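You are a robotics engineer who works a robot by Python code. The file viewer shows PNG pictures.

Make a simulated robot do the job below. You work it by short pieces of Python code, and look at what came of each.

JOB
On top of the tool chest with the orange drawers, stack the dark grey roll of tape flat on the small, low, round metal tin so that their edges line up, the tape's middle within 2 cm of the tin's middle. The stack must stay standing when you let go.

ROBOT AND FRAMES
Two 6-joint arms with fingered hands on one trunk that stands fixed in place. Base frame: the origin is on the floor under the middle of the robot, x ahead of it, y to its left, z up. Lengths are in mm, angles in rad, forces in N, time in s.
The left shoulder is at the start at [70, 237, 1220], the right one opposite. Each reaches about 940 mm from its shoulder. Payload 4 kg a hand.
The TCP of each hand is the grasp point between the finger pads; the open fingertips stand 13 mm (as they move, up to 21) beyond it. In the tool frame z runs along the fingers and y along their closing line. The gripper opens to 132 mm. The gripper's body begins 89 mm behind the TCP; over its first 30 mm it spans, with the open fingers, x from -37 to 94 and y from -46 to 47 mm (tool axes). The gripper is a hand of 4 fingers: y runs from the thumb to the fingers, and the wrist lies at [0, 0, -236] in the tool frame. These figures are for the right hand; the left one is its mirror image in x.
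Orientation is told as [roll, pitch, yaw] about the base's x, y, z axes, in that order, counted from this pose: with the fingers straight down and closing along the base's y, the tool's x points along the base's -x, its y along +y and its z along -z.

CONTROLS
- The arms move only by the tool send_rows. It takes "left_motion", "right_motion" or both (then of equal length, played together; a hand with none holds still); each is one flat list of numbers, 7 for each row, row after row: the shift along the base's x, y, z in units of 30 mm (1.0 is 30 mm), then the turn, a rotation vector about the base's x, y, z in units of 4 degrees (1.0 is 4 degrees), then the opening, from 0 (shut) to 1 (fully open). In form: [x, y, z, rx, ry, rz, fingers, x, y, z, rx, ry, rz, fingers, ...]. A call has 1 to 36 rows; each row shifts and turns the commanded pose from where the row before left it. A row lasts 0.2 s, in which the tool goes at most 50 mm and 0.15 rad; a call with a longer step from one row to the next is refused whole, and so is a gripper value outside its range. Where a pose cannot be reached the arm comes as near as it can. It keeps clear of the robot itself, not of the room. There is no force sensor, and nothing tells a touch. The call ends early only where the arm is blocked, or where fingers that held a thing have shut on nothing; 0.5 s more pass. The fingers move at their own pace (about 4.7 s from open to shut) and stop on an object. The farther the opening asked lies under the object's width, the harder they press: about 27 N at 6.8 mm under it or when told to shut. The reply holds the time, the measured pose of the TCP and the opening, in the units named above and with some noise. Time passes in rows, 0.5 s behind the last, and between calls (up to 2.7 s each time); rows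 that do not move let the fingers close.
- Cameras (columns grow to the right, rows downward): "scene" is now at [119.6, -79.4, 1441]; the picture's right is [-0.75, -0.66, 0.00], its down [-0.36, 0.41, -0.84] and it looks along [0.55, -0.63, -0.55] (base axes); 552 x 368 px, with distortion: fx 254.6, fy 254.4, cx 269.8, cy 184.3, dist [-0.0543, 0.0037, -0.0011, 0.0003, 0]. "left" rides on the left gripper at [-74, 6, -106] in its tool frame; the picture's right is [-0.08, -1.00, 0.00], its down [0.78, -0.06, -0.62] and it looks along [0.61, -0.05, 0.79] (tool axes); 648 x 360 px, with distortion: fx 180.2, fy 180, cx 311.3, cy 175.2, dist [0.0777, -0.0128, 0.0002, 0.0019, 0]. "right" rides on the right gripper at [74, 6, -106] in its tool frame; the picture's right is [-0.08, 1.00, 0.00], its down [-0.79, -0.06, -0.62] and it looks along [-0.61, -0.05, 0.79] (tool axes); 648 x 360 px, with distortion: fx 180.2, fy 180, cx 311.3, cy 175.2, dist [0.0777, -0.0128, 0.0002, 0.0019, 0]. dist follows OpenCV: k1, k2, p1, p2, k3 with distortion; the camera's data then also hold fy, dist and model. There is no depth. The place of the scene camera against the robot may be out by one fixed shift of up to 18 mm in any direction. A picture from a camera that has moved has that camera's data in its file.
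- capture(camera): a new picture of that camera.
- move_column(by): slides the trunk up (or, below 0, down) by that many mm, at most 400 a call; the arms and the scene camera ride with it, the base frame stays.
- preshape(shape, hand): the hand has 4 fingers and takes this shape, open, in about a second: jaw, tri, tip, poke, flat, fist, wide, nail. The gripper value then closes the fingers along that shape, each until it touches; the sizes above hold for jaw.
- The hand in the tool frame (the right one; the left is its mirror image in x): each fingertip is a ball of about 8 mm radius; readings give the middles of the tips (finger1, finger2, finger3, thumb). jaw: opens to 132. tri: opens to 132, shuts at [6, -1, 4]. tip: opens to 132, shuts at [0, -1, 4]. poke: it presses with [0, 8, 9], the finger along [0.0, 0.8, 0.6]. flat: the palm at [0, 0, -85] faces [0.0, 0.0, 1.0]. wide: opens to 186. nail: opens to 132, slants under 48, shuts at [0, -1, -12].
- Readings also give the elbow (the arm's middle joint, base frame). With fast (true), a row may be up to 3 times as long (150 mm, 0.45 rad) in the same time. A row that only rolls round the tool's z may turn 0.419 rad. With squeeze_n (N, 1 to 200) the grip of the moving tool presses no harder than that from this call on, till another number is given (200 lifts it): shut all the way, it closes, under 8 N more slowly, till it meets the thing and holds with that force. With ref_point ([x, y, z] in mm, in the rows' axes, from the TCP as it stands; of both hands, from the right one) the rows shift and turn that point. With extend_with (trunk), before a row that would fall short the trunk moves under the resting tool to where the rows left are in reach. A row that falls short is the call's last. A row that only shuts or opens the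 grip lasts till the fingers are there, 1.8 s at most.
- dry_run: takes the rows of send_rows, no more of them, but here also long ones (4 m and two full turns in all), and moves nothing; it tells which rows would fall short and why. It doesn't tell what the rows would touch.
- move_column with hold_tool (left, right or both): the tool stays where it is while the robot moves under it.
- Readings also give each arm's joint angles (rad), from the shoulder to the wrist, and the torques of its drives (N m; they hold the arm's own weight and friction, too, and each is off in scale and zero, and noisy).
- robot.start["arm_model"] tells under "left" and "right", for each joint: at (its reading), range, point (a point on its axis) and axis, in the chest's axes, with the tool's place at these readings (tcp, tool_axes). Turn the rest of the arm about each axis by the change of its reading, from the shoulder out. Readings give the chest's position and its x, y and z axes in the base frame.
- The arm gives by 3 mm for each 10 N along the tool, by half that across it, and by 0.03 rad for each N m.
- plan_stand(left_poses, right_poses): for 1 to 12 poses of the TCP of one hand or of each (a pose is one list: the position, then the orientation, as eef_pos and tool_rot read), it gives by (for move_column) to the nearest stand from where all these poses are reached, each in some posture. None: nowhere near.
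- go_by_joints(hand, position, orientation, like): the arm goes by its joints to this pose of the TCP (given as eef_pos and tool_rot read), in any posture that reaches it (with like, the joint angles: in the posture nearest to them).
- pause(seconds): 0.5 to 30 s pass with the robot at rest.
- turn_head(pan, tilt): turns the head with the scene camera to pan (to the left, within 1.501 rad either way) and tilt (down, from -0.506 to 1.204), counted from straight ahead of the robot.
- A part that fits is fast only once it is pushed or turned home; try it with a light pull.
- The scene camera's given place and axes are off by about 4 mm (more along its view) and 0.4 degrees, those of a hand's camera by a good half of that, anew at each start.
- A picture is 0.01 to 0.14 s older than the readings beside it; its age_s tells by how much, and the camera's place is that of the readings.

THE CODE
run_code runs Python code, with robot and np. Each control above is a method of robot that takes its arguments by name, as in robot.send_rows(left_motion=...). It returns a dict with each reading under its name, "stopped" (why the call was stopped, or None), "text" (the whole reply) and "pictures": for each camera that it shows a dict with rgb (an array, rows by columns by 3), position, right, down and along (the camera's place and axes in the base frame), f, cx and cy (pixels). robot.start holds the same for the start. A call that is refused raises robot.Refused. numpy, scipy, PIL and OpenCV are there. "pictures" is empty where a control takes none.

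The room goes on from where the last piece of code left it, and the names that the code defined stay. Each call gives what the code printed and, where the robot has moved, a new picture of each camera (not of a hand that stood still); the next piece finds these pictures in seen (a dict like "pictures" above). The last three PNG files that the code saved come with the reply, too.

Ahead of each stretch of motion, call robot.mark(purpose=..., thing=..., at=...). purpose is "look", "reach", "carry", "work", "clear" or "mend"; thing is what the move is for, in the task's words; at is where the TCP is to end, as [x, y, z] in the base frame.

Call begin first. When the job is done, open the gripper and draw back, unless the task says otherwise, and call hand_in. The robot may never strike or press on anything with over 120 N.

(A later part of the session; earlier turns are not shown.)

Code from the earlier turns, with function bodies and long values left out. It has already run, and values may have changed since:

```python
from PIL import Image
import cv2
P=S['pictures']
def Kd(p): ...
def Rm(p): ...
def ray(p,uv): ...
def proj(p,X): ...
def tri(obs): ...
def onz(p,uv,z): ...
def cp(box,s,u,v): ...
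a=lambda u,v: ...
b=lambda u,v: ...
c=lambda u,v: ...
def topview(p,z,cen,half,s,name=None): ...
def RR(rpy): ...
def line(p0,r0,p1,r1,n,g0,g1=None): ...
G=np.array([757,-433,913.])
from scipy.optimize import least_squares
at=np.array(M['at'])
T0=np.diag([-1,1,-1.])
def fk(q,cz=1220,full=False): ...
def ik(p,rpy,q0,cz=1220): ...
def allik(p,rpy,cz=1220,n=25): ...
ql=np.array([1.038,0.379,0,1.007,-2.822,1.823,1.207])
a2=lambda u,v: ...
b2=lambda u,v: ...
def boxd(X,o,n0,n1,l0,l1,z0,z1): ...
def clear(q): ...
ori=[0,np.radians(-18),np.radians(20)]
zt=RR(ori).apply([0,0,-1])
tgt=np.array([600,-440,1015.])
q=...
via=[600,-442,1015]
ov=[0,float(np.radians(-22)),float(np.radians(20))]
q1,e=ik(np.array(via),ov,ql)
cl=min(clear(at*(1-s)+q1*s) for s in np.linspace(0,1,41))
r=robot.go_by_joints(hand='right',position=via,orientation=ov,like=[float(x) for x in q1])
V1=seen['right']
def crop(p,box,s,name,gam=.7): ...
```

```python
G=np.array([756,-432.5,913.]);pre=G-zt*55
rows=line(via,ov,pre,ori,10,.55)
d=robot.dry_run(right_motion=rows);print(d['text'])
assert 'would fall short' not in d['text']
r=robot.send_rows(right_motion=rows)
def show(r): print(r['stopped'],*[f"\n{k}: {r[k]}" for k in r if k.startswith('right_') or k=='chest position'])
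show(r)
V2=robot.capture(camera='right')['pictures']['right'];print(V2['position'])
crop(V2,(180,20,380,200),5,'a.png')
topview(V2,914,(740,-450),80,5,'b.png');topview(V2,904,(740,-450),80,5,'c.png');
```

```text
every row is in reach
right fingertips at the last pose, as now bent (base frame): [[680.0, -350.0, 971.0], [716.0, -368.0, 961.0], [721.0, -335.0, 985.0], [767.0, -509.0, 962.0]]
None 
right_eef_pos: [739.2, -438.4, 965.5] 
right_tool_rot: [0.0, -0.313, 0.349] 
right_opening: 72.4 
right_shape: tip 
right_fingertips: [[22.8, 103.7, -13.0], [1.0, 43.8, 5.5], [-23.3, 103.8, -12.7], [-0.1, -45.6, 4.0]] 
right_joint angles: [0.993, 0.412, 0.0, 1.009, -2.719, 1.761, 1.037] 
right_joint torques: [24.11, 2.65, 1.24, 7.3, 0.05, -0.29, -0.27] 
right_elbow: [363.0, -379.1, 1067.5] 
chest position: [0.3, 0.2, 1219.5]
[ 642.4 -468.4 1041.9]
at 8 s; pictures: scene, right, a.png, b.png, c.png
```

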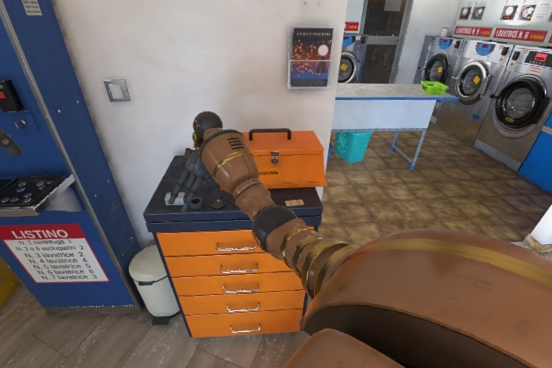

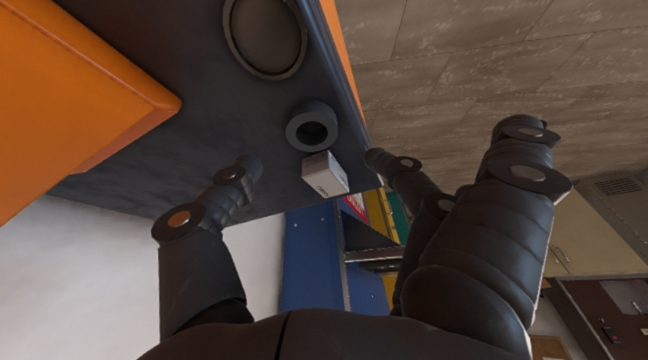

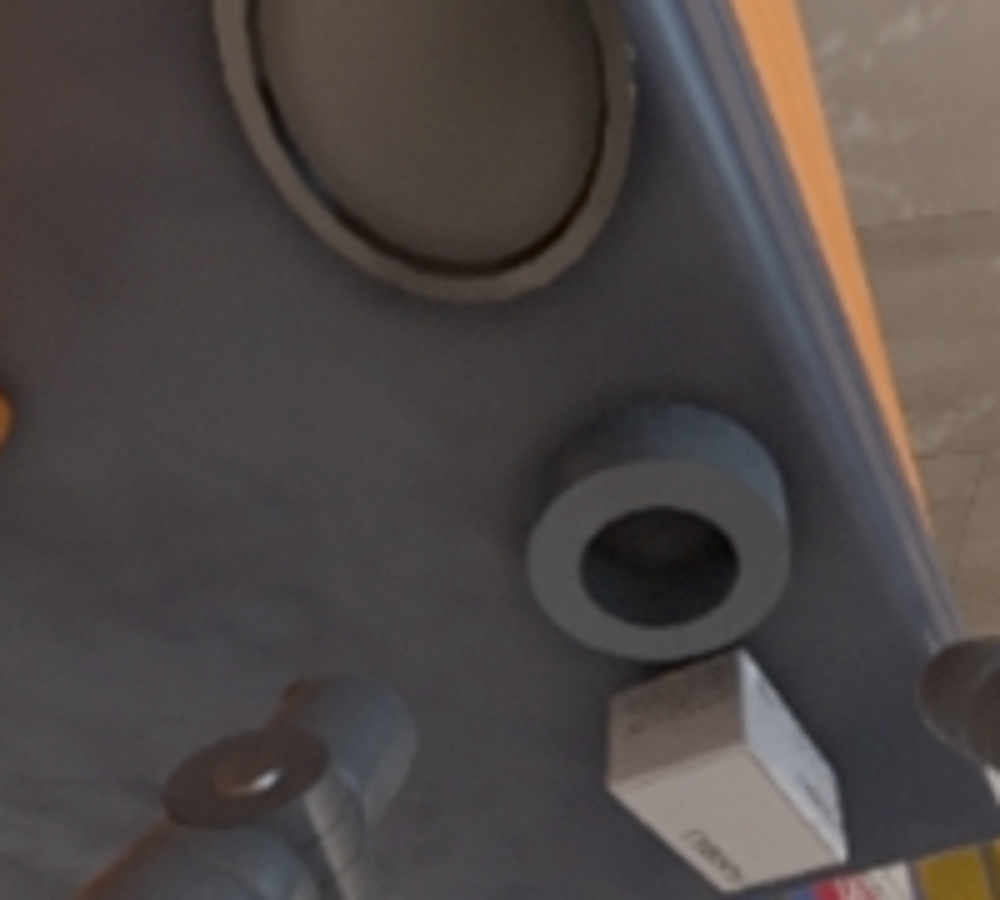

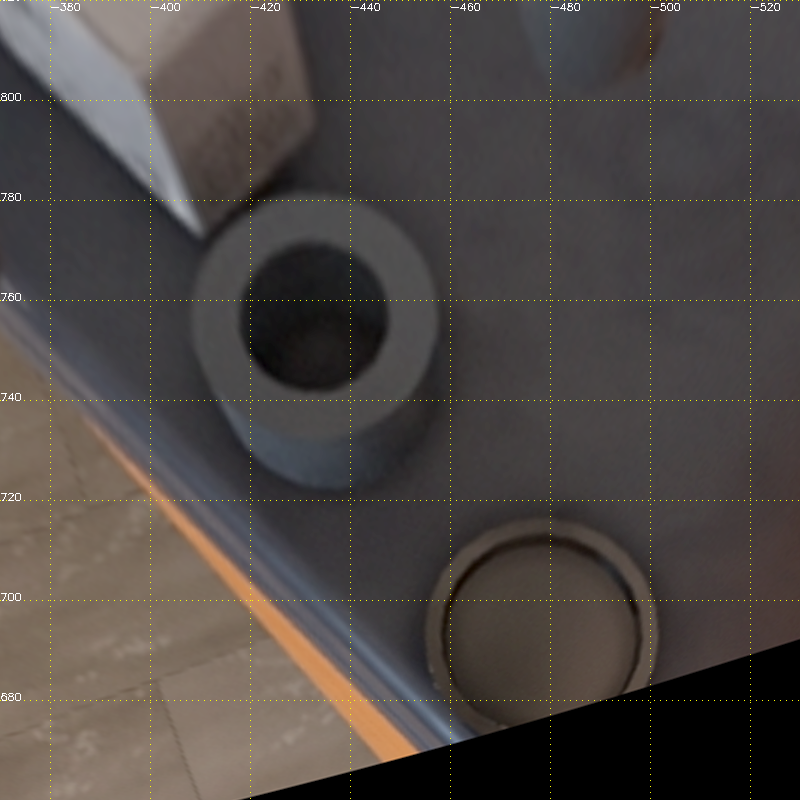

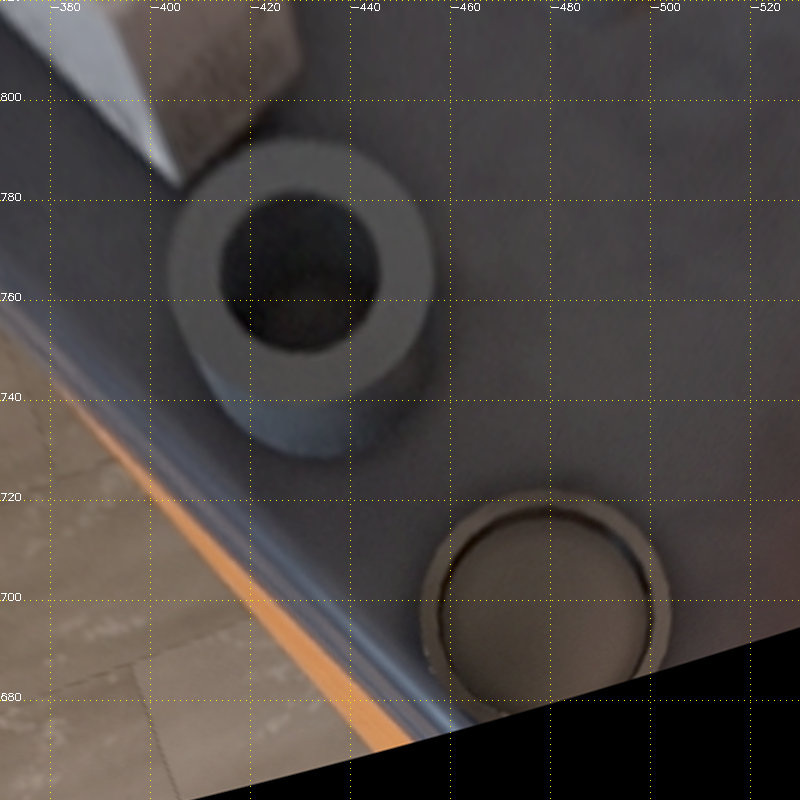

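```python
from scipy.ndimage import map_coordinates,gaussian_filter1d
def edge(p,c,z,r0,sign,dr=3,angs=None):
    g=p['rgb'].astype(float).mean(2);out=[]
    rs=np.arange(r0-dr,r0+dr,.1)
    for t in (np.radians(np.arange(0,360,6)) if angs is None else np.radians(angs)):
        X=np.stack([c[0]+rs*np.cos(t),c[1]+rs*np.sin(t),np.full(len(rs),z)],1);uv=proj(p,X)
        if uv[:,1].min()<1: continue
        d=sign*gaussian_filter1d(map_coordinates(g,[uv[:,1],uv[:,0]],order=3),4,order=1,mode='nearest');i=d.argmax()
        if 5<i<len(rs)-6 and d[i]>.3: out.append(uv[i])
    return np.array(out)
def circ(p,uv,z):
    X=np.array([(lambda o,v:o+v*(z-o[2])/v[2])(*ray(p,u)) for u in uv])
    f=least_squares(lambda x:np.hypot(X[:,0]-x[0],X[:,1]-x[1])-x[2],[*X[:,:2].mean(0),20],loss='soft_l1',f_scale=.2)
    return f.x,len(uv),round(np.median(abs(f.fun)),2)
obs=[]
for nm,p,c_ in [('L',P['left'],(757,-434.5)),('R0',P['right'],(756,-432.5)),('V1',V1,(757,-431.5)),('V2',V2,(757,-433))]:
    x=circ(p,edge(p,c_,914,14.5,1),914);print('hole',nm,x);obs.append((p,proj(p,[*x[0][:2],914])[0]))
print(tri(obs),tri(obs[1:]))
obs=[]
for nm,p,c_,z in [('L',P['left'],(698,-470),914),('V1',V1,(701.5,-477.3),903),('V2',V2,(697.5,-479),904)]:
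    e_=edge(p,c_,z,24.5,-1,2.5)
    for z in (903,906,909): x=circ(p,e_,z);print('tin',nm,z,x)
    obs.append((p,proj(p,[*x[0][:2],z])[0]))
print(tri(obs),tri(obs[1:]))
print('box foot',tri([(V1,cp((230,105),9,643,585)),(V2,cp((180,20),5,742,648)),c(420,73)]))
Rt=RR(r['right_tool_rot']).as_matrix()@T0
im=cv2.resize((255*(V2['rgb']/255.)**.6).astype(np.uint8)[120:220,200:430],None,fx=5,fy=5,interpolation=cv2.INTER_CUBIC)
for k in (1,3):
    X=np.array(r['right_eef_pos'])+Rt@r['right_fingertips'][k];v=X-V2['position'];v/=np.linalg.norm(v);e1=np.cross(v,[0,0,1]);e1/=np.linalg.norm(e1);e2=np.cross(v,e1)
    for u in proj(V2,[X+8*(e1*np.cos(t)+e2*np.sin(t)) for t in np.linspace(0,6.28,30)]):
        cv2.circle(im,(int((u[0]-200+.5)*5),int((u[1]-120+.5)*5)),1,(0,255,0),-1)
Image.fromarray(im).save('a.png')
```

```text
hole L (array([ 756.988, -434.914,   14.731]), 60, np.float64(0.14))
hole R0 (array([ 756.347, -432.872,   13.913]), 60, np.float64(0.16))
hole V1 (array([ 756.883, -431.461,   14.515]), 60, np.float64(0.17))
hole V2 (array([ 756.627, -432.694,   15.008]), 60, np.float64(0.08))
(array([ 756.2, -432.7,  914.8]), [np.float64(1.3), np.float64(0.6), np.float64(1.2), np.float64(0.3)]) (array([ 757. , -432.2,  913.6]), [np.float64(0.6), np.float64(0.9), np.float64(0.3)])
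tin L 903 (array([ 697.146, -482.715,   24.073]), 33, np.float64(0.47))
tin L 906 (array([ 697.431, -479.578,   23.918]), 33, np.float64(0.47))
tin L 909 (array([ 697.716, -476.441,   23.763]), 33, np.float64(0.46))
tin V1 903 (array([ 701.597, -477.031,   24.793]), 59, np.float64(0.14))
tin V1 906 (array([ 698.24 , -476.945,   24.383]), 59, np.float64(0.14))
tin V1 909 (array([ 694.883, -476.858,   23.973]), 59, np.float64(0.14))
tin V2 903 (array([ 697.437, -479.108,   25.237]), 39, np.float64(0.07))
tin V2 906 (array([ 696.248, -478.876,   24.692]), 39, np.float64(0.07))
tin V2 909 (array([ 695.058, -478.645,   24.147]), 39, np.float64(0.07))
(array([ 696.8, -478. ,  907.1]), [np.float64(0.9), np.float64(1.1), np.float64(1.2)]) (array([ 694.9, -477.7,  909.1]), [np.float64(0.9), np.float64(0.9)])
box foot (array([ 786.1, -404.3,  901. ]), [np.float64(1.1), np.float64(0.3), np.float64(1.3)])
at 8 s; pictures: a.png
```

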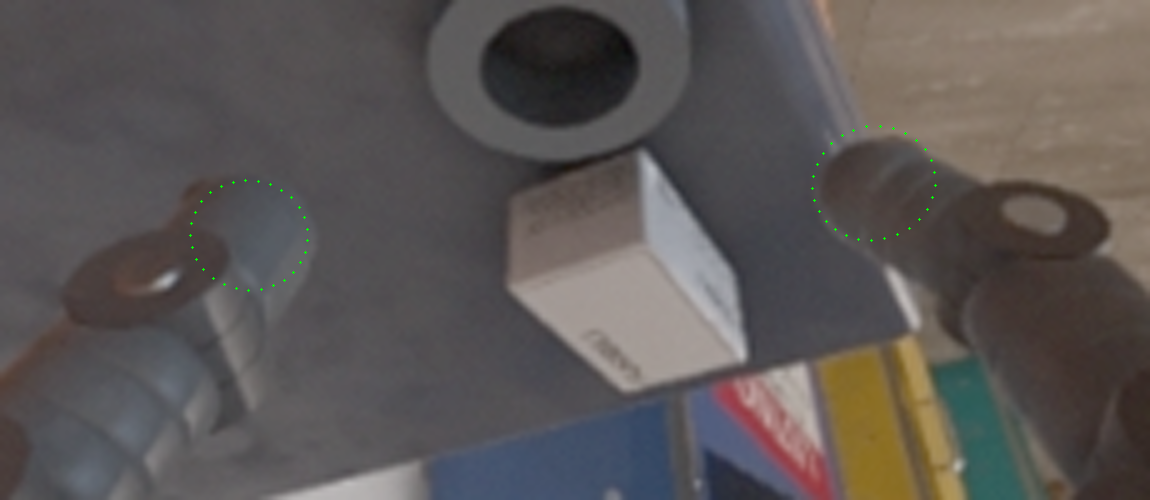

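```python
G=np.array([754.7,-432.2,913.3])
robot.mark(purpose="reach",thing="dark grey roll of tape",at=G.tolist())
rows=line(pre,ori,G,ori,7,.55,.5)+[0,0,0,0,0,0,0]
r=robot.send_rows(right_motion=rows,squeeze_n=10);show(r)
V3=robot.capture(camera='right')['pictures']['right']
crop(V3,(210,90,420,240),5,'a.png')
L3=robot.capture(camera='left')['pictures']['left'];crop(L3,(470,0,610,100),7,'b.png')
```

```text
None 
right_eef_pos: [753.0, -432.6, 915.7] 
right_tool_rot: [-0.002, -0.313, 0.349] 
right_opening: 42.4 
right_shape: tip 
right_fingertips: [[23.4, 91.6, -4.2], [-0.8, 36.0, 5.1], [-23.8, 91.5, -3.8], [0.7, -23.6, 2.8]] 
right_joint angles: [0.972, 0.379, 0.0, 0.904, -2.747, 1.637, 1.011] 
right_joint torques: [22.76, 2.81, 1.5, 7.26, 0.25, 0.09, -0.23] 
right_elbow: [360.7, -370.7, 1058.2] 
chest position: [-0.0, 0.3, 1219.5]
at 12 s; pictures: scene, right, a.png, b.png
```

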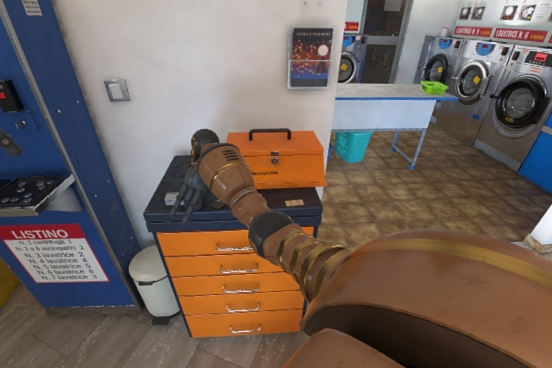

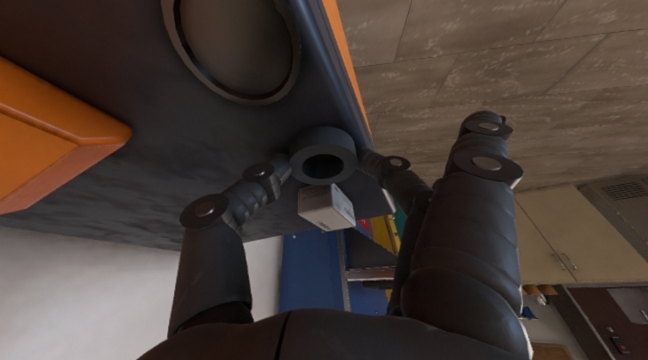

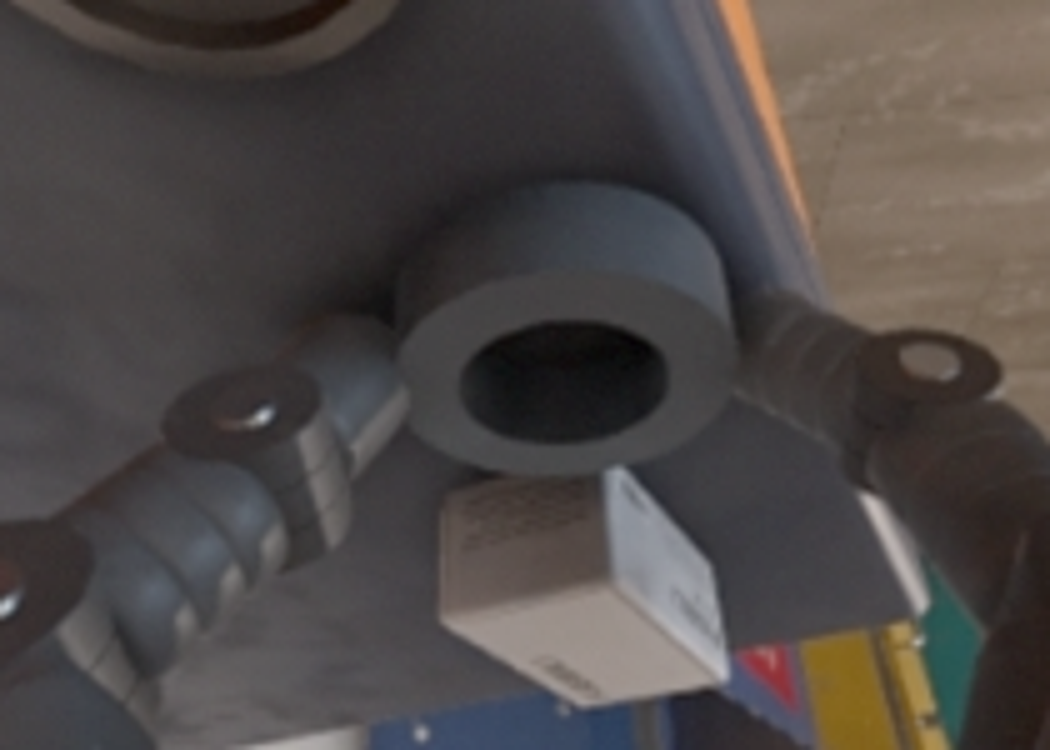

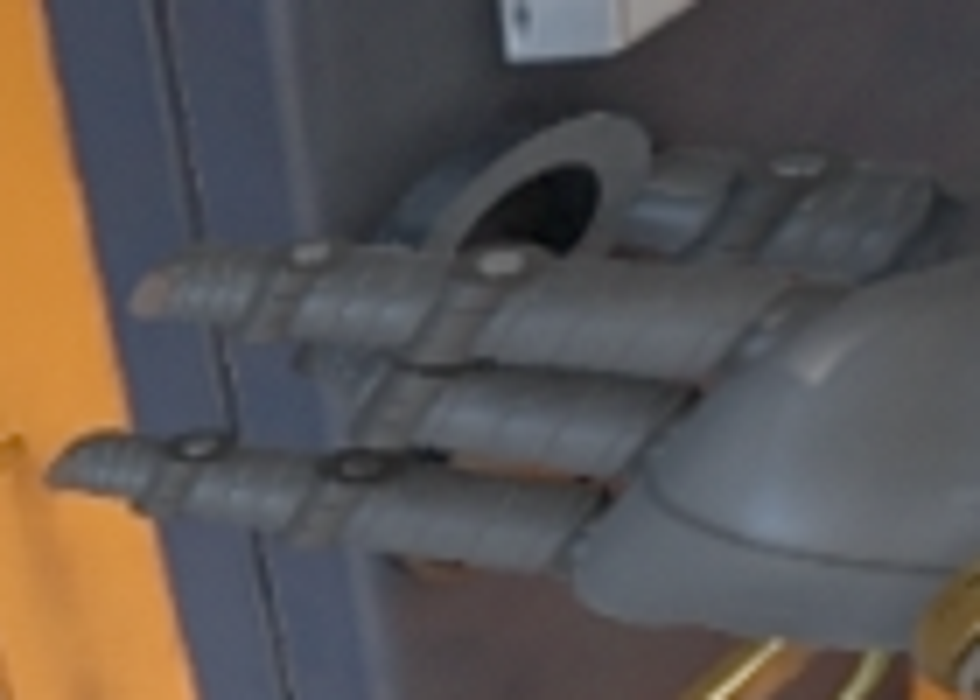

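```python
def tips(r):
    Rt=RR(r['right_tool_rot']).as_matrix()@T0
    return np.array(r['right_eef_pos'])+np.array(r['right_fingertips'])@Rt.T
rc=robot.capture(camera='right');show(rc);V3=rc['pictures']['right'];print(tips(rc))
c0=onz(V3,cp((210,90),5,563,385),914.5);print(c0)
eh=edge(V3,c0,914.5,14.8,1);eo=edge(V3,c0,914.5,24.5,-1)
for z in (913,914.5,916,918): print(z,circ(V3,eh,z),circ(V3,eo,z))
et=edge(V3,(696,-478.5),907,24.5,-1,2.5)
for z in (903,906,909,912):print(z,circ(V3,et,z))
topview(V3,914.5,(740,-450),80,5,'b.png');
im=cv2.resize((255*(V3['rgb']/255.)**.6).astype(np.uint8)[110:220,220:430],None,fx=5,fy=5,interpolation=cv2.INTER_CUBIC)
for k in (1,3):
    X=tips(rc)[k];v=X-V3['position'];v/=np.linalg.norm(v);e1=np.cross(v,[0,0,1]);e1/=np.linalg.norm(e1);e2=np.cross(v,e1)
    for u in proj(V3,[X+8*(e1*np.cos(t)+e2*np.sin(t)) for t in np.linspace(0,6.28,30)]):
        cv2.circle(im,(int((u[0]-220+.5)*5),int((u[1]-110+.5)*5)),1,(0,255,0),-1)
Image.fromarray(im).save('a.png')
```

```text
None
Traceback (most recent call last):
  File "code14", line 5, in <module>
    rc=robot.capture(camera='right');show(rc);V3=rc['pictures']['right'];print(tips(rc))
                                                                               ~~~~^^^^
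  File "code14", line 3, in tips
    Rt=RR(r['right_tool_rot']).as_matrix()@T0
          ~^^^^^^^^^^^^^^^^^^
KeyError: 'right_tool_rot'
at 12 s; pictures: none, as the robot has not moved
```

```python
print(tips(r),V3['position'])
c0=onz(V3,cp((210,90),5,563,385),914.5);print(c0)
eh=edge(V3,c0,914.5,14.8,1);eo=edge(V3,c0,914.5,24.5,-1)
for z in (913,914.5,916,918): print(z,circ(V3,eh,z),circ(V3,eo,z))
et=edge(V3,(696,-478.5),907,24.5,-1,2.5)
for z in (903,906,909,912):print(z,circ(V3,et,z))
topview(V3,914.5,(740,-450),80,5,'b.png');
im=cv2.resize((255*(V3['rgb']/255.)**.6).astype(np.uint8)[110:220,220:430],None,fx=5,fy=5,interpolation=cv2.INTER_CUBIC)
for k in (1,3):
    X=tips(r)[k];v=X-V3['position'];v/=np.linalg.norm(v);e1=np.cross(v,[0,0,1]);e1/=np.linalg.norm(e1);e2=np.cross(v,e1)
    for u in proj(V3,[X+8*(e1*np.cos(t)+e2*np.sin(t)) for t in np.linspace(0,6.28,30)]):
        cv2.circle(im,(int((u[0]-220+.5)*5),int((u[1]-110+.5)*5)),1,(0,255,0),-1)
Image.fromarray(im).save('a.png')
```

```text
[[ 699.591 -354.55   912.316]
 [ 742.905 -397.975  911.026]
 [ 741.94  -339.247  926.47 ]
 [ 761.243 -454.72   912.865]] [ 655.8 -461.2  991.3]
[ 753.  -423.5  914.5]
913 (array([ 755.712, -422.515,   15.331]), 60, np.float64(0.08)) (array([ 755.66 , -422.404,   25.085]), 45, np.float64(0.18))
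914.5 (array([ 753.798, -423.256,   15.037]), 60, np.float64(0.08)) (array([ 753.747, -423.147,   24.604]), 45, np.float64(0.18))
916 (array([ 751.884, -423.997,   14.744]), 60, np.float64(0.08)) (array([ 751.834, -423.89 ,   24.124]), 45, np.float64(0.17))
918 (array([ 749.332, -424.985,   14.352]), 60, np.float64(0.08)) (array([ 749.282, -424.88 ,   23.483]), 45, np.float64(0.17))
903 (array([ 698.322, -478.52 ,   25.699]), 36, np.float64(0.11))
906 (array([ 696.876, -477.931,   24.826]), 36, np.float64(0.1))
909 (array([ 695.429, -477.343,   23.954]), 36, np.float64(0.1))
912 (array([ 693.983, -476.754,   23.081]), 36, np.float64(0.1))
at 12 s; pictures: b.png, a.png
```

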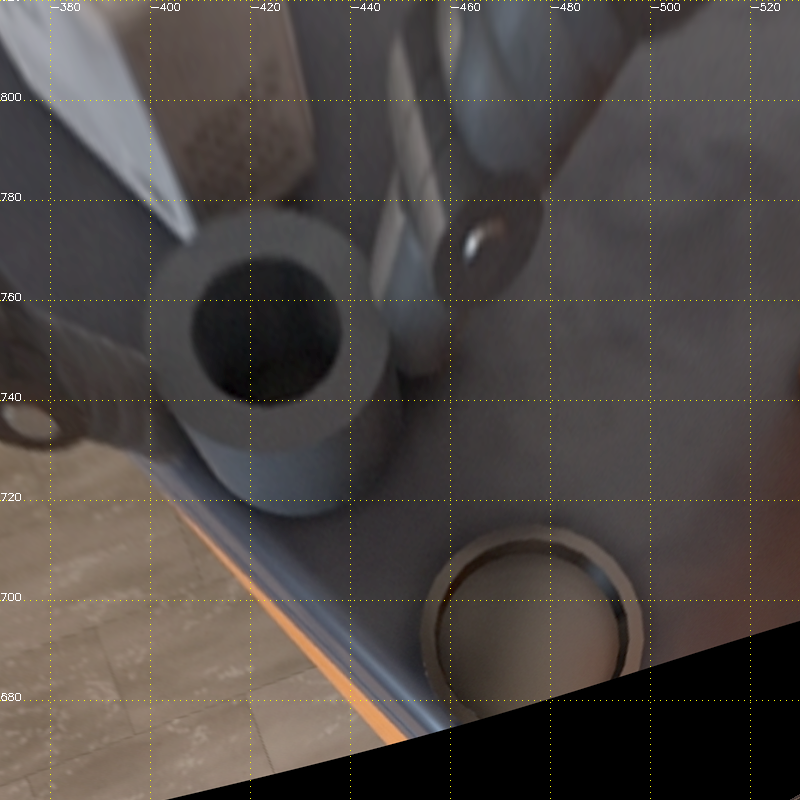

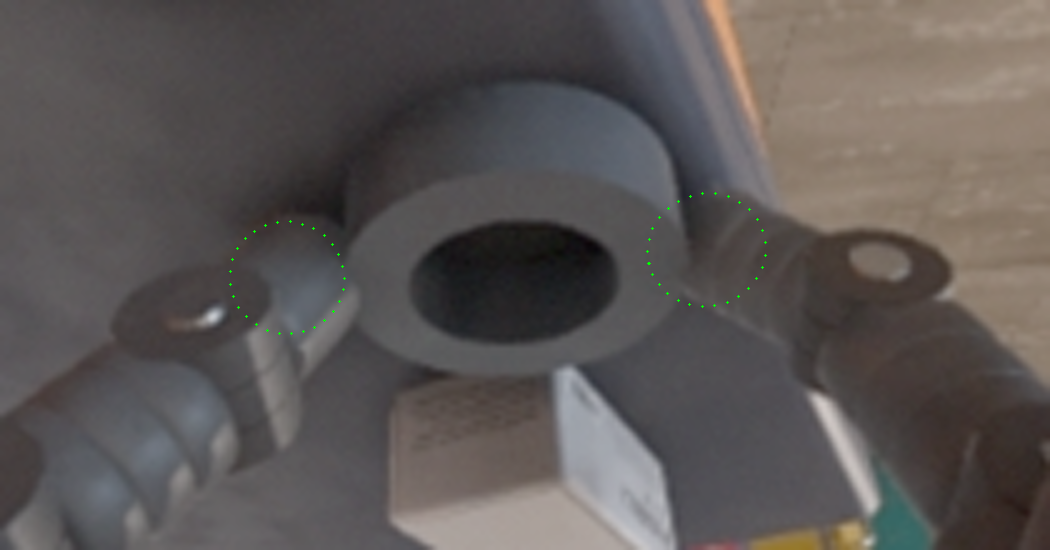

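```python
robot.mark(purpose="carry",thing="dark grey roll of tape",at=[696,-487,923])
up=G+[-4,-3,27]
r=robot.send_rows(right_motion=line(G,ori,up,ori,5,0));show(r)
V4=robot.capture(camera='right')['pictures']['right']
crop(V4,(210,90,420,240),5,'a.png')
L4=robot.capture(camera='left')['pictures']['left'];crop(L4,(470,0,610,100),7,'b.png');print(tips(r))
```

```text
None 
right_eef_pos: [751.0, -435.4, 941.4] 
right_tool_rot: [0.0, -0.313, 0.349] 
right_opening: 42.5 
right_shape: tip 
right_fingertips: [[23.0, 85.6, 1.4], [-0.8, 36.0, 5.1], [-21.8, 84.2, 0.7], [-0.3, -24.8, 3.7]] 
right_joint angles: [0.997, 0.393, 0.0, 0.932, -2.74, 1.691, 1.018] 
right_joint torques: [24.63, 3.11, 1.42, 7.76, 0.14, -0.24, -0.24] 
right_elbow: [362.8, -376.9, 1068.3] 
chest position: [0.3, 0.2, 1219.5]
[[ 701.57  -362.296  932.986]
 [ 740.88  -400.773  936.794]
 [ 741.9   -349.11   947.447]
 [ 760.819 -458.218  937.972]]
at 13 s; pictures: scene, right, a.png, b.png
```

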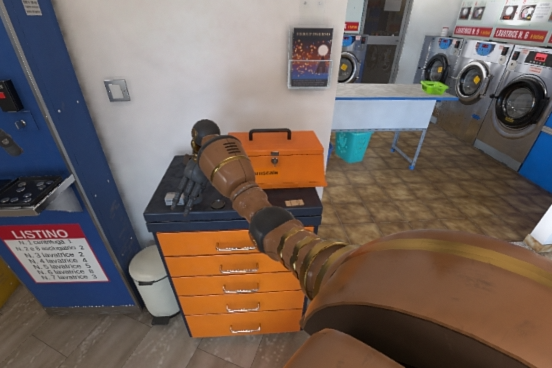

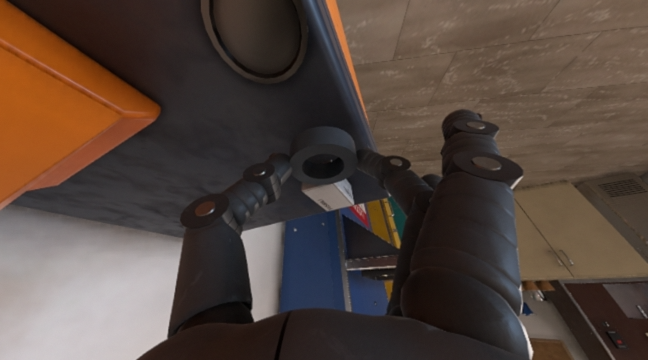

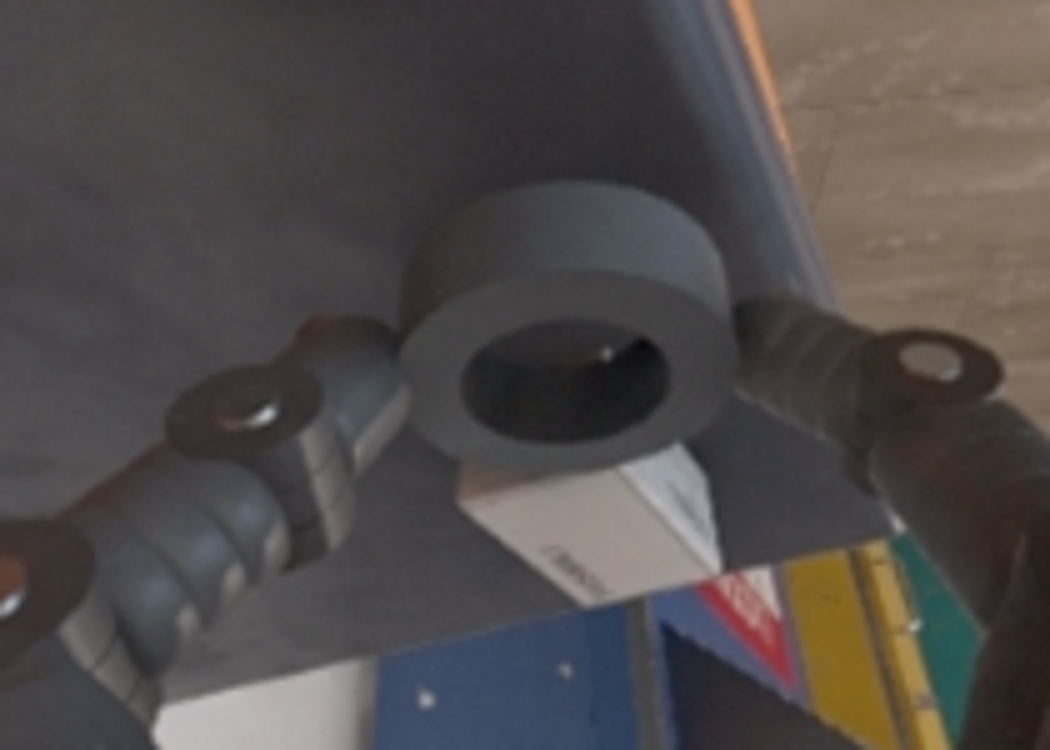

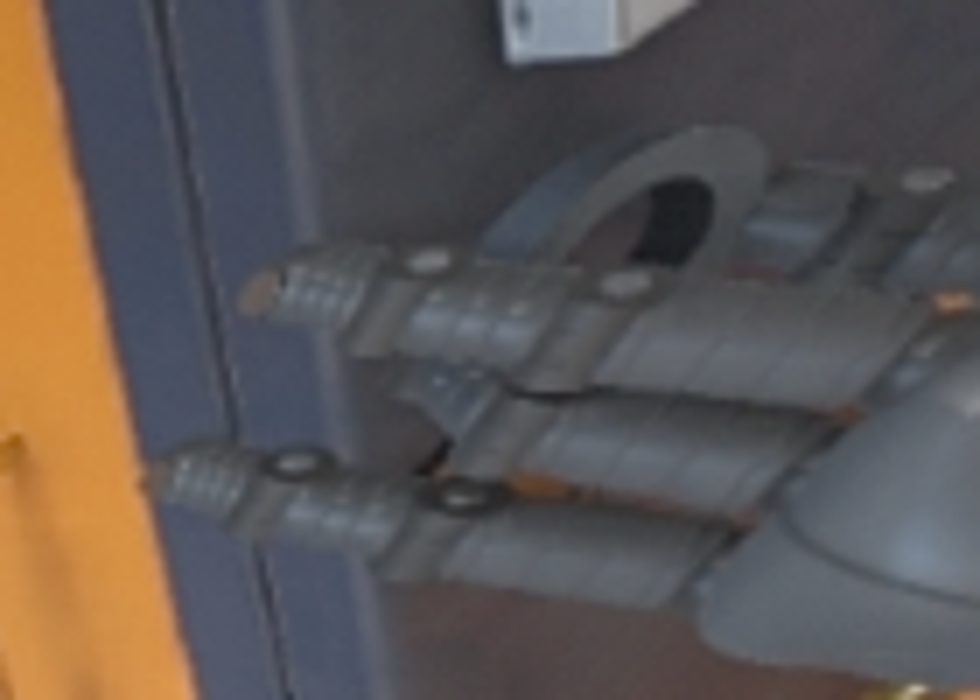

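```python
tcp=np.array(r['right_eef_pos']);ztop=tcp[2]-1.0
c0=onz(V4,cp((210,90),5,563,385),ztop);ch=circ(V4,edge(V4,c0,ztop,14.8,1),ztop);print(ch)
ct=circ(V4,edge(V4,(696,-478.5),907,24.5,-1,2.5),907);print(ct)
tin=(ct[0][:2]+np.array([696.3,-478.1]))/2
sh=np.r_[tin-ch[0][:2],922.2-tcp[2]];print(sh,tcp+sh)
assert np.linalg.norm(tcp+sh-[696,-487.5,922])<3
robot.mark(purpose="carry",thing="dark grey roll of tape",at=(tcp+sh).round(1).tolist())
sx=np.r_[(1-np.cos(np.pi*np.linspace(0,1,8)))/2,1,1,1,1]
sz=np.array([0,0,0,0,.04,.13,.28,.48,.68,.84,.95,1])
W=np.stack([sx*sh[0],sx*sh[1],sz*sh[2]],1)
rows=[float(x) for d in np.diff(W,axis=0) for x in [*(d/30),0,0,0,0]]
d=robot.dry_run(right_motion=rows);print(d['text']);assert 'would fall short' not in d['text']
r=robot.send_rows(right_motion=rows);show(r);place=up+sh
V5=robot.capture(camera='right')['pictures']['right']
crop(V5,(210,80,420,230),5,'a.png')
L5=robot.capture(camera='left')['pictures']['left'];crop(L5,(480,20,620,120),7,'b.png');print(tips(r))
```

```text
(array([ 752.131, -426.02 ,   15.347]), 60, np.float64(0.08))
(array([ 695.682, -477.633,   24.814]), 35, np.float64(0.09))
[-56.14  -51.847 -19.2  ] [ 694.86  -487.247  922.2  ]
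every row is in reach
right fingertips at the last pose, as now bent (base frame): [[645.0, -415.0, 913.0], [683.0, -453.0, 917.0], [686.0, -400.0, 927.0], [703.0, -509.0, 917.0]]
None 
right_eef_pos: [694.6, -487.9, 923.9] 
right_tool_rot: [0.0, -0.316, 0.351] 
right_opening: 42.5 
right_shape: tip 
right_fingertips: [[23.5, 80.8, 3.3], [-0.8, 36.0, 5.1], [-23.5, 81.6, 3.5], [-0.3, -24.8, 3.7]] 
right_joint angles: [0.817, 0.545, 0.0, 1.133, -2.564, 1.73, 1.028] 
right_joint torques: [19.7, 5.65, 1.56, 6.34, -0.07, -0.2, -0.31] 
right_elbow: [314.5, -423.4, 1034.4] 
chest position: [-0.1, 0.5, 1219.6]
[[ 646.806 -419.354  913.46 ]
 [ 684.424 -453.289  919.301]
 [ 688.539 -403.221  927.876]
 [ 704.475 -510.695  920.476]]
at 16 s; pictures: scene, right, a.png, b.png
```

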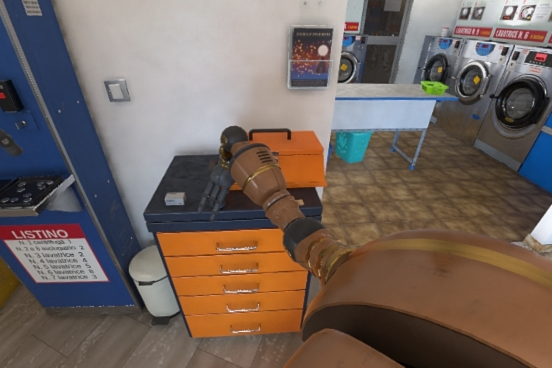

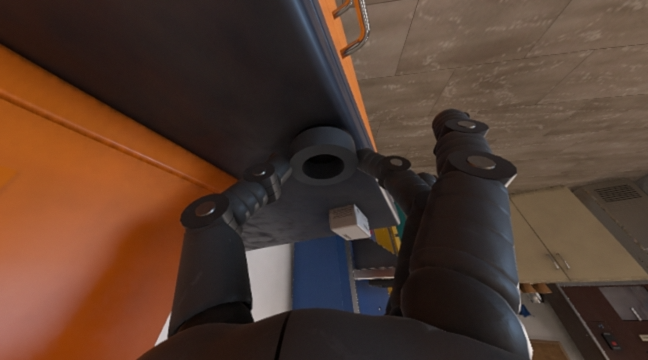

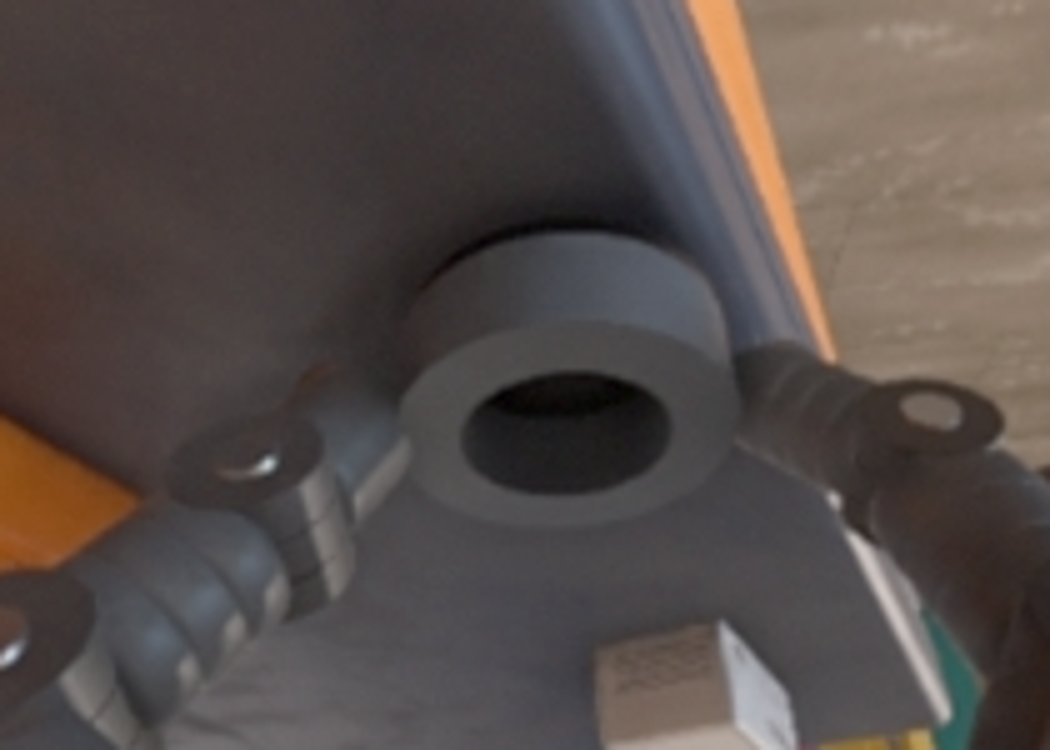

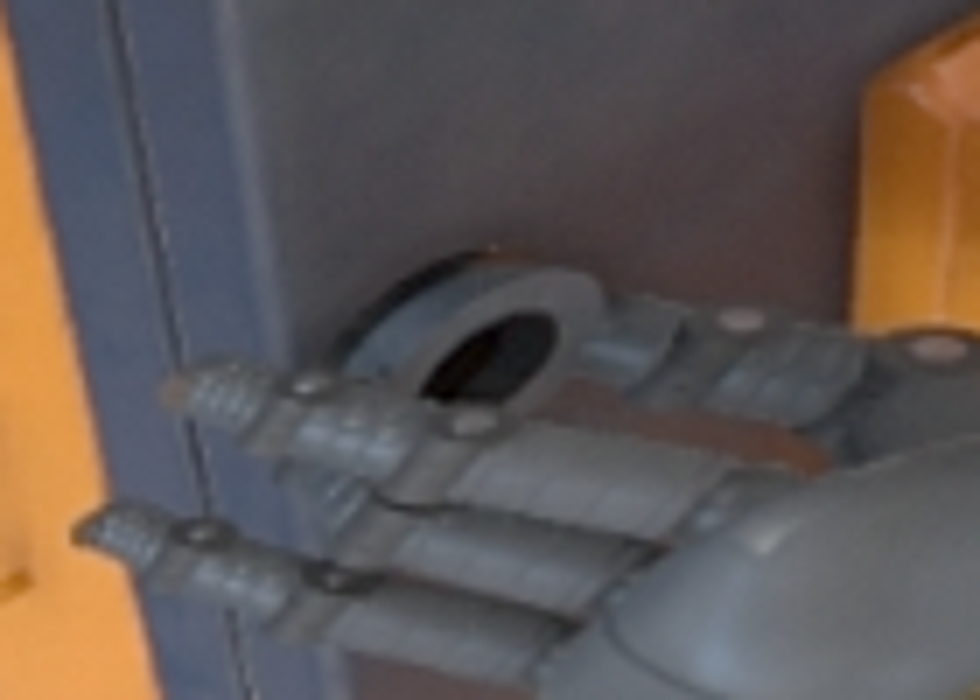

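```python
def avg(cam,n=6):
    ps=[robot.capture(camera=cam)['pictures'][cam] for _ in range(n)]
    p=dict(ps[0]);p['rgb']=np.mean([q['rgb'] for q in ps],0).round().astype(np.uint8)
    for k in('position','right','down','along'):p[k]=np.mean([q[k] for q in ps],0)
    return p
L5=avg('left');V5=avg('right')
for k in('position','right','down','along'):print(L5[k],P['left'][k])
c0=onz(V5,cp((210,80),5,565,435),923)
for z in (922,923,924,925): print(z,circ(V5,edge(V5,c0,923,14.8,1),z))
A=np.hstack([topview(P['left'],908,(697,-485),50,5),topview(L5,908,(697,-485),50,5),topview(L5,923,(697,-485),50,5)]);Image.fromarray(A).save('a.png')
A=np.hstack([topview(V5,z,(697,-480),50,5) for z in (900,908,923)]);Image.fromarray(np.clip(A*1.8,0,255).astype(np.uint8)).save('b.png')
```

```text
[ 741.1    4.1 1368.5] [ 741.3    3.7 1368.2]
[ 0.077 -0.997 -0.002] [ 0.077 -0.997 -0.002]
[-0.784 -0.062  0.618] [-0.784 -0.062  0.618]
[-0.616 -0.046 -0.787] [-0.616 -0.046 -0.786]
922 (array([ 694.812, -477.964,   15.252]), 60, np.float64(0.08))
923 (array([ 693.537, -478.463,   15.056]), 60, np.float64(0.07))
924 (array([ 692.262, -478.961,   14.86 ]), 60, np.float64(0.07))
925 (array([ 690.987, -479.46 ,   14.664]), 60, np.float64(0.07))
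at 16 s; pictures: a.png, b.png
```

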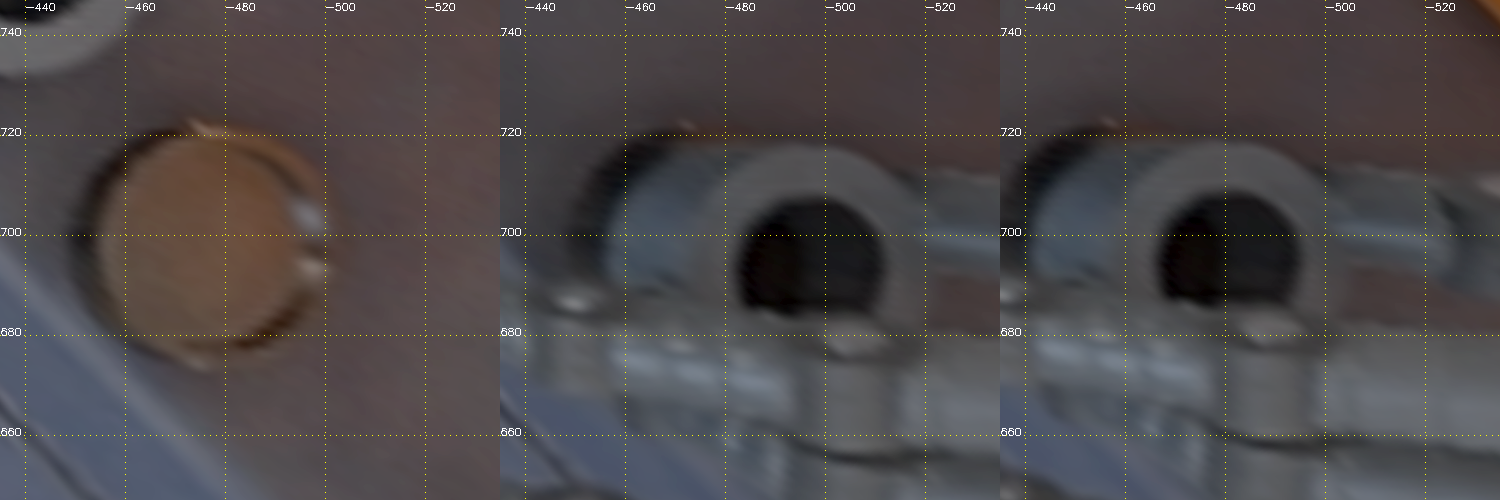

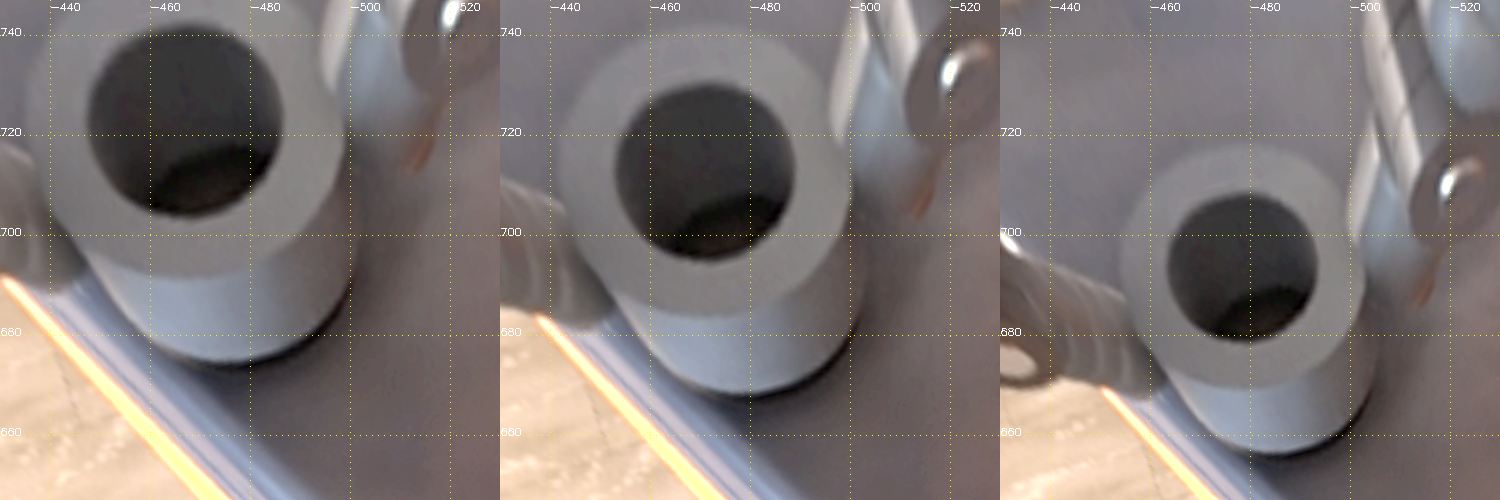

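```python
end=np.array([605,-450,1015.])
robot.mark(purpose="clear",thing="dark grey roll of tape",at=end.tolist())
n=11;s=(1-np.cos(np.pi*np.linspace(0,1,n+1)))/2
c1=place+[0,0,45];c2=place+[-10,0,85]
W=np.array([(1-t)**3*place+3*t*(1-t)**2*c1+3*t*t*(1-t)*c2+t**3*end for t in s])
dr=np.degrees((RR(ov)*RR(ori).inv()).as_rotvec())/4
rows=[0,0,0,0,0,0,.6]
for i in range(n): rows+=[*((W[i+1]-W[i])/30),*(dr*(s[i+1]**2-s[i]**2)),.6+.4*max(0,(i-3)/7)]
rows=[float(x) for x in rows]
d=robot.dry_run(right_motion=rows);print(d['text']);assert 'would fall short' not in d['text']
r=robot.send_rows(right_motion=rows);show(r)
V6=avg('right',3);L6=avg('left',3)
crop(V6,(230,105,330,205),9,'a.png');crop(L6,(490,0,610,100),8,'b.png')
for p in (V6,L6): print(circ(p,edge(p,(694,-479),922.5,14.8,1,4),922.5))
```

```text
every row is in reach
right fingertips at the last pose, as now bent (base frame): [[558.0, -381.0, 1004.0], [594.0, -416.0, 1011.0], [598.0, -366.0, 1021.0], [614.0, -472.0, 1012.0]]
None 
right_eef_pos: [603.1, -451.3, 1015.7] 
right_tool_rot: [0.003, -0.383, 0.349] 
right_opening: 131.9 
right_shape: tip 
right_fingertips: [[23.8, 100.5, -10.9], [0.5, 73.1, 5.4], [-22.7, 101.2, -11.5], [-0.3, -76.3, 4.1]] 
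right_joint angles: [0.625, 0.771, 0.0, 1.684, -2.206, 1.901, 1.375] 
right_joint torques: [17.59, 9.36, 1.3, 4.53, 0.16, -0.29, -0.33] 
right_elbow: [244.4, -487.2, 1032.4] 
chest position: [0.3, 0.1, 1219.5]
(array([ 693.461, -478.628,   14.61 ]), 60, np.float64(0.14))
(array([ 694.596, -481.002,   14.601]), 60, np.float64(0.12))
at 20 s; pictures: scene, right, a.png, b.png
```

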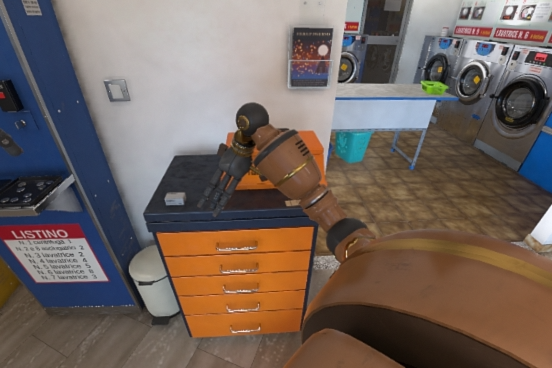

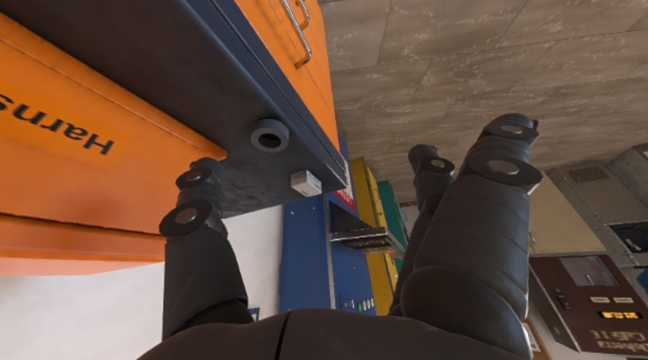

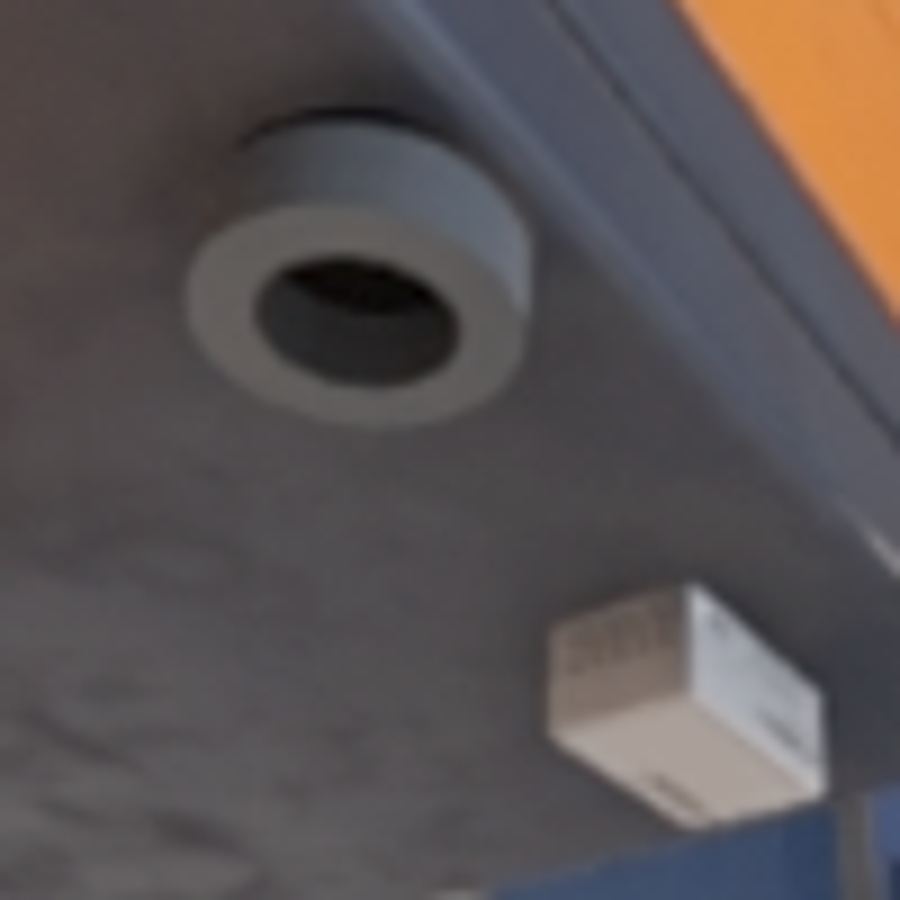

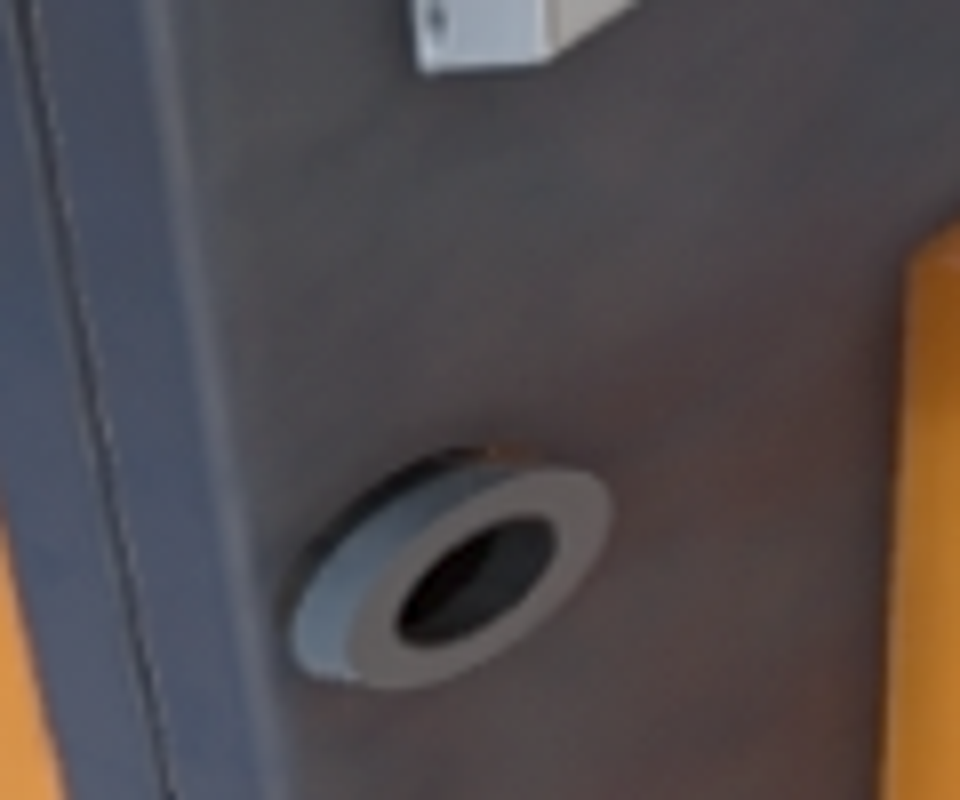

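Request:
hand_in()

```text
Handed in.
```

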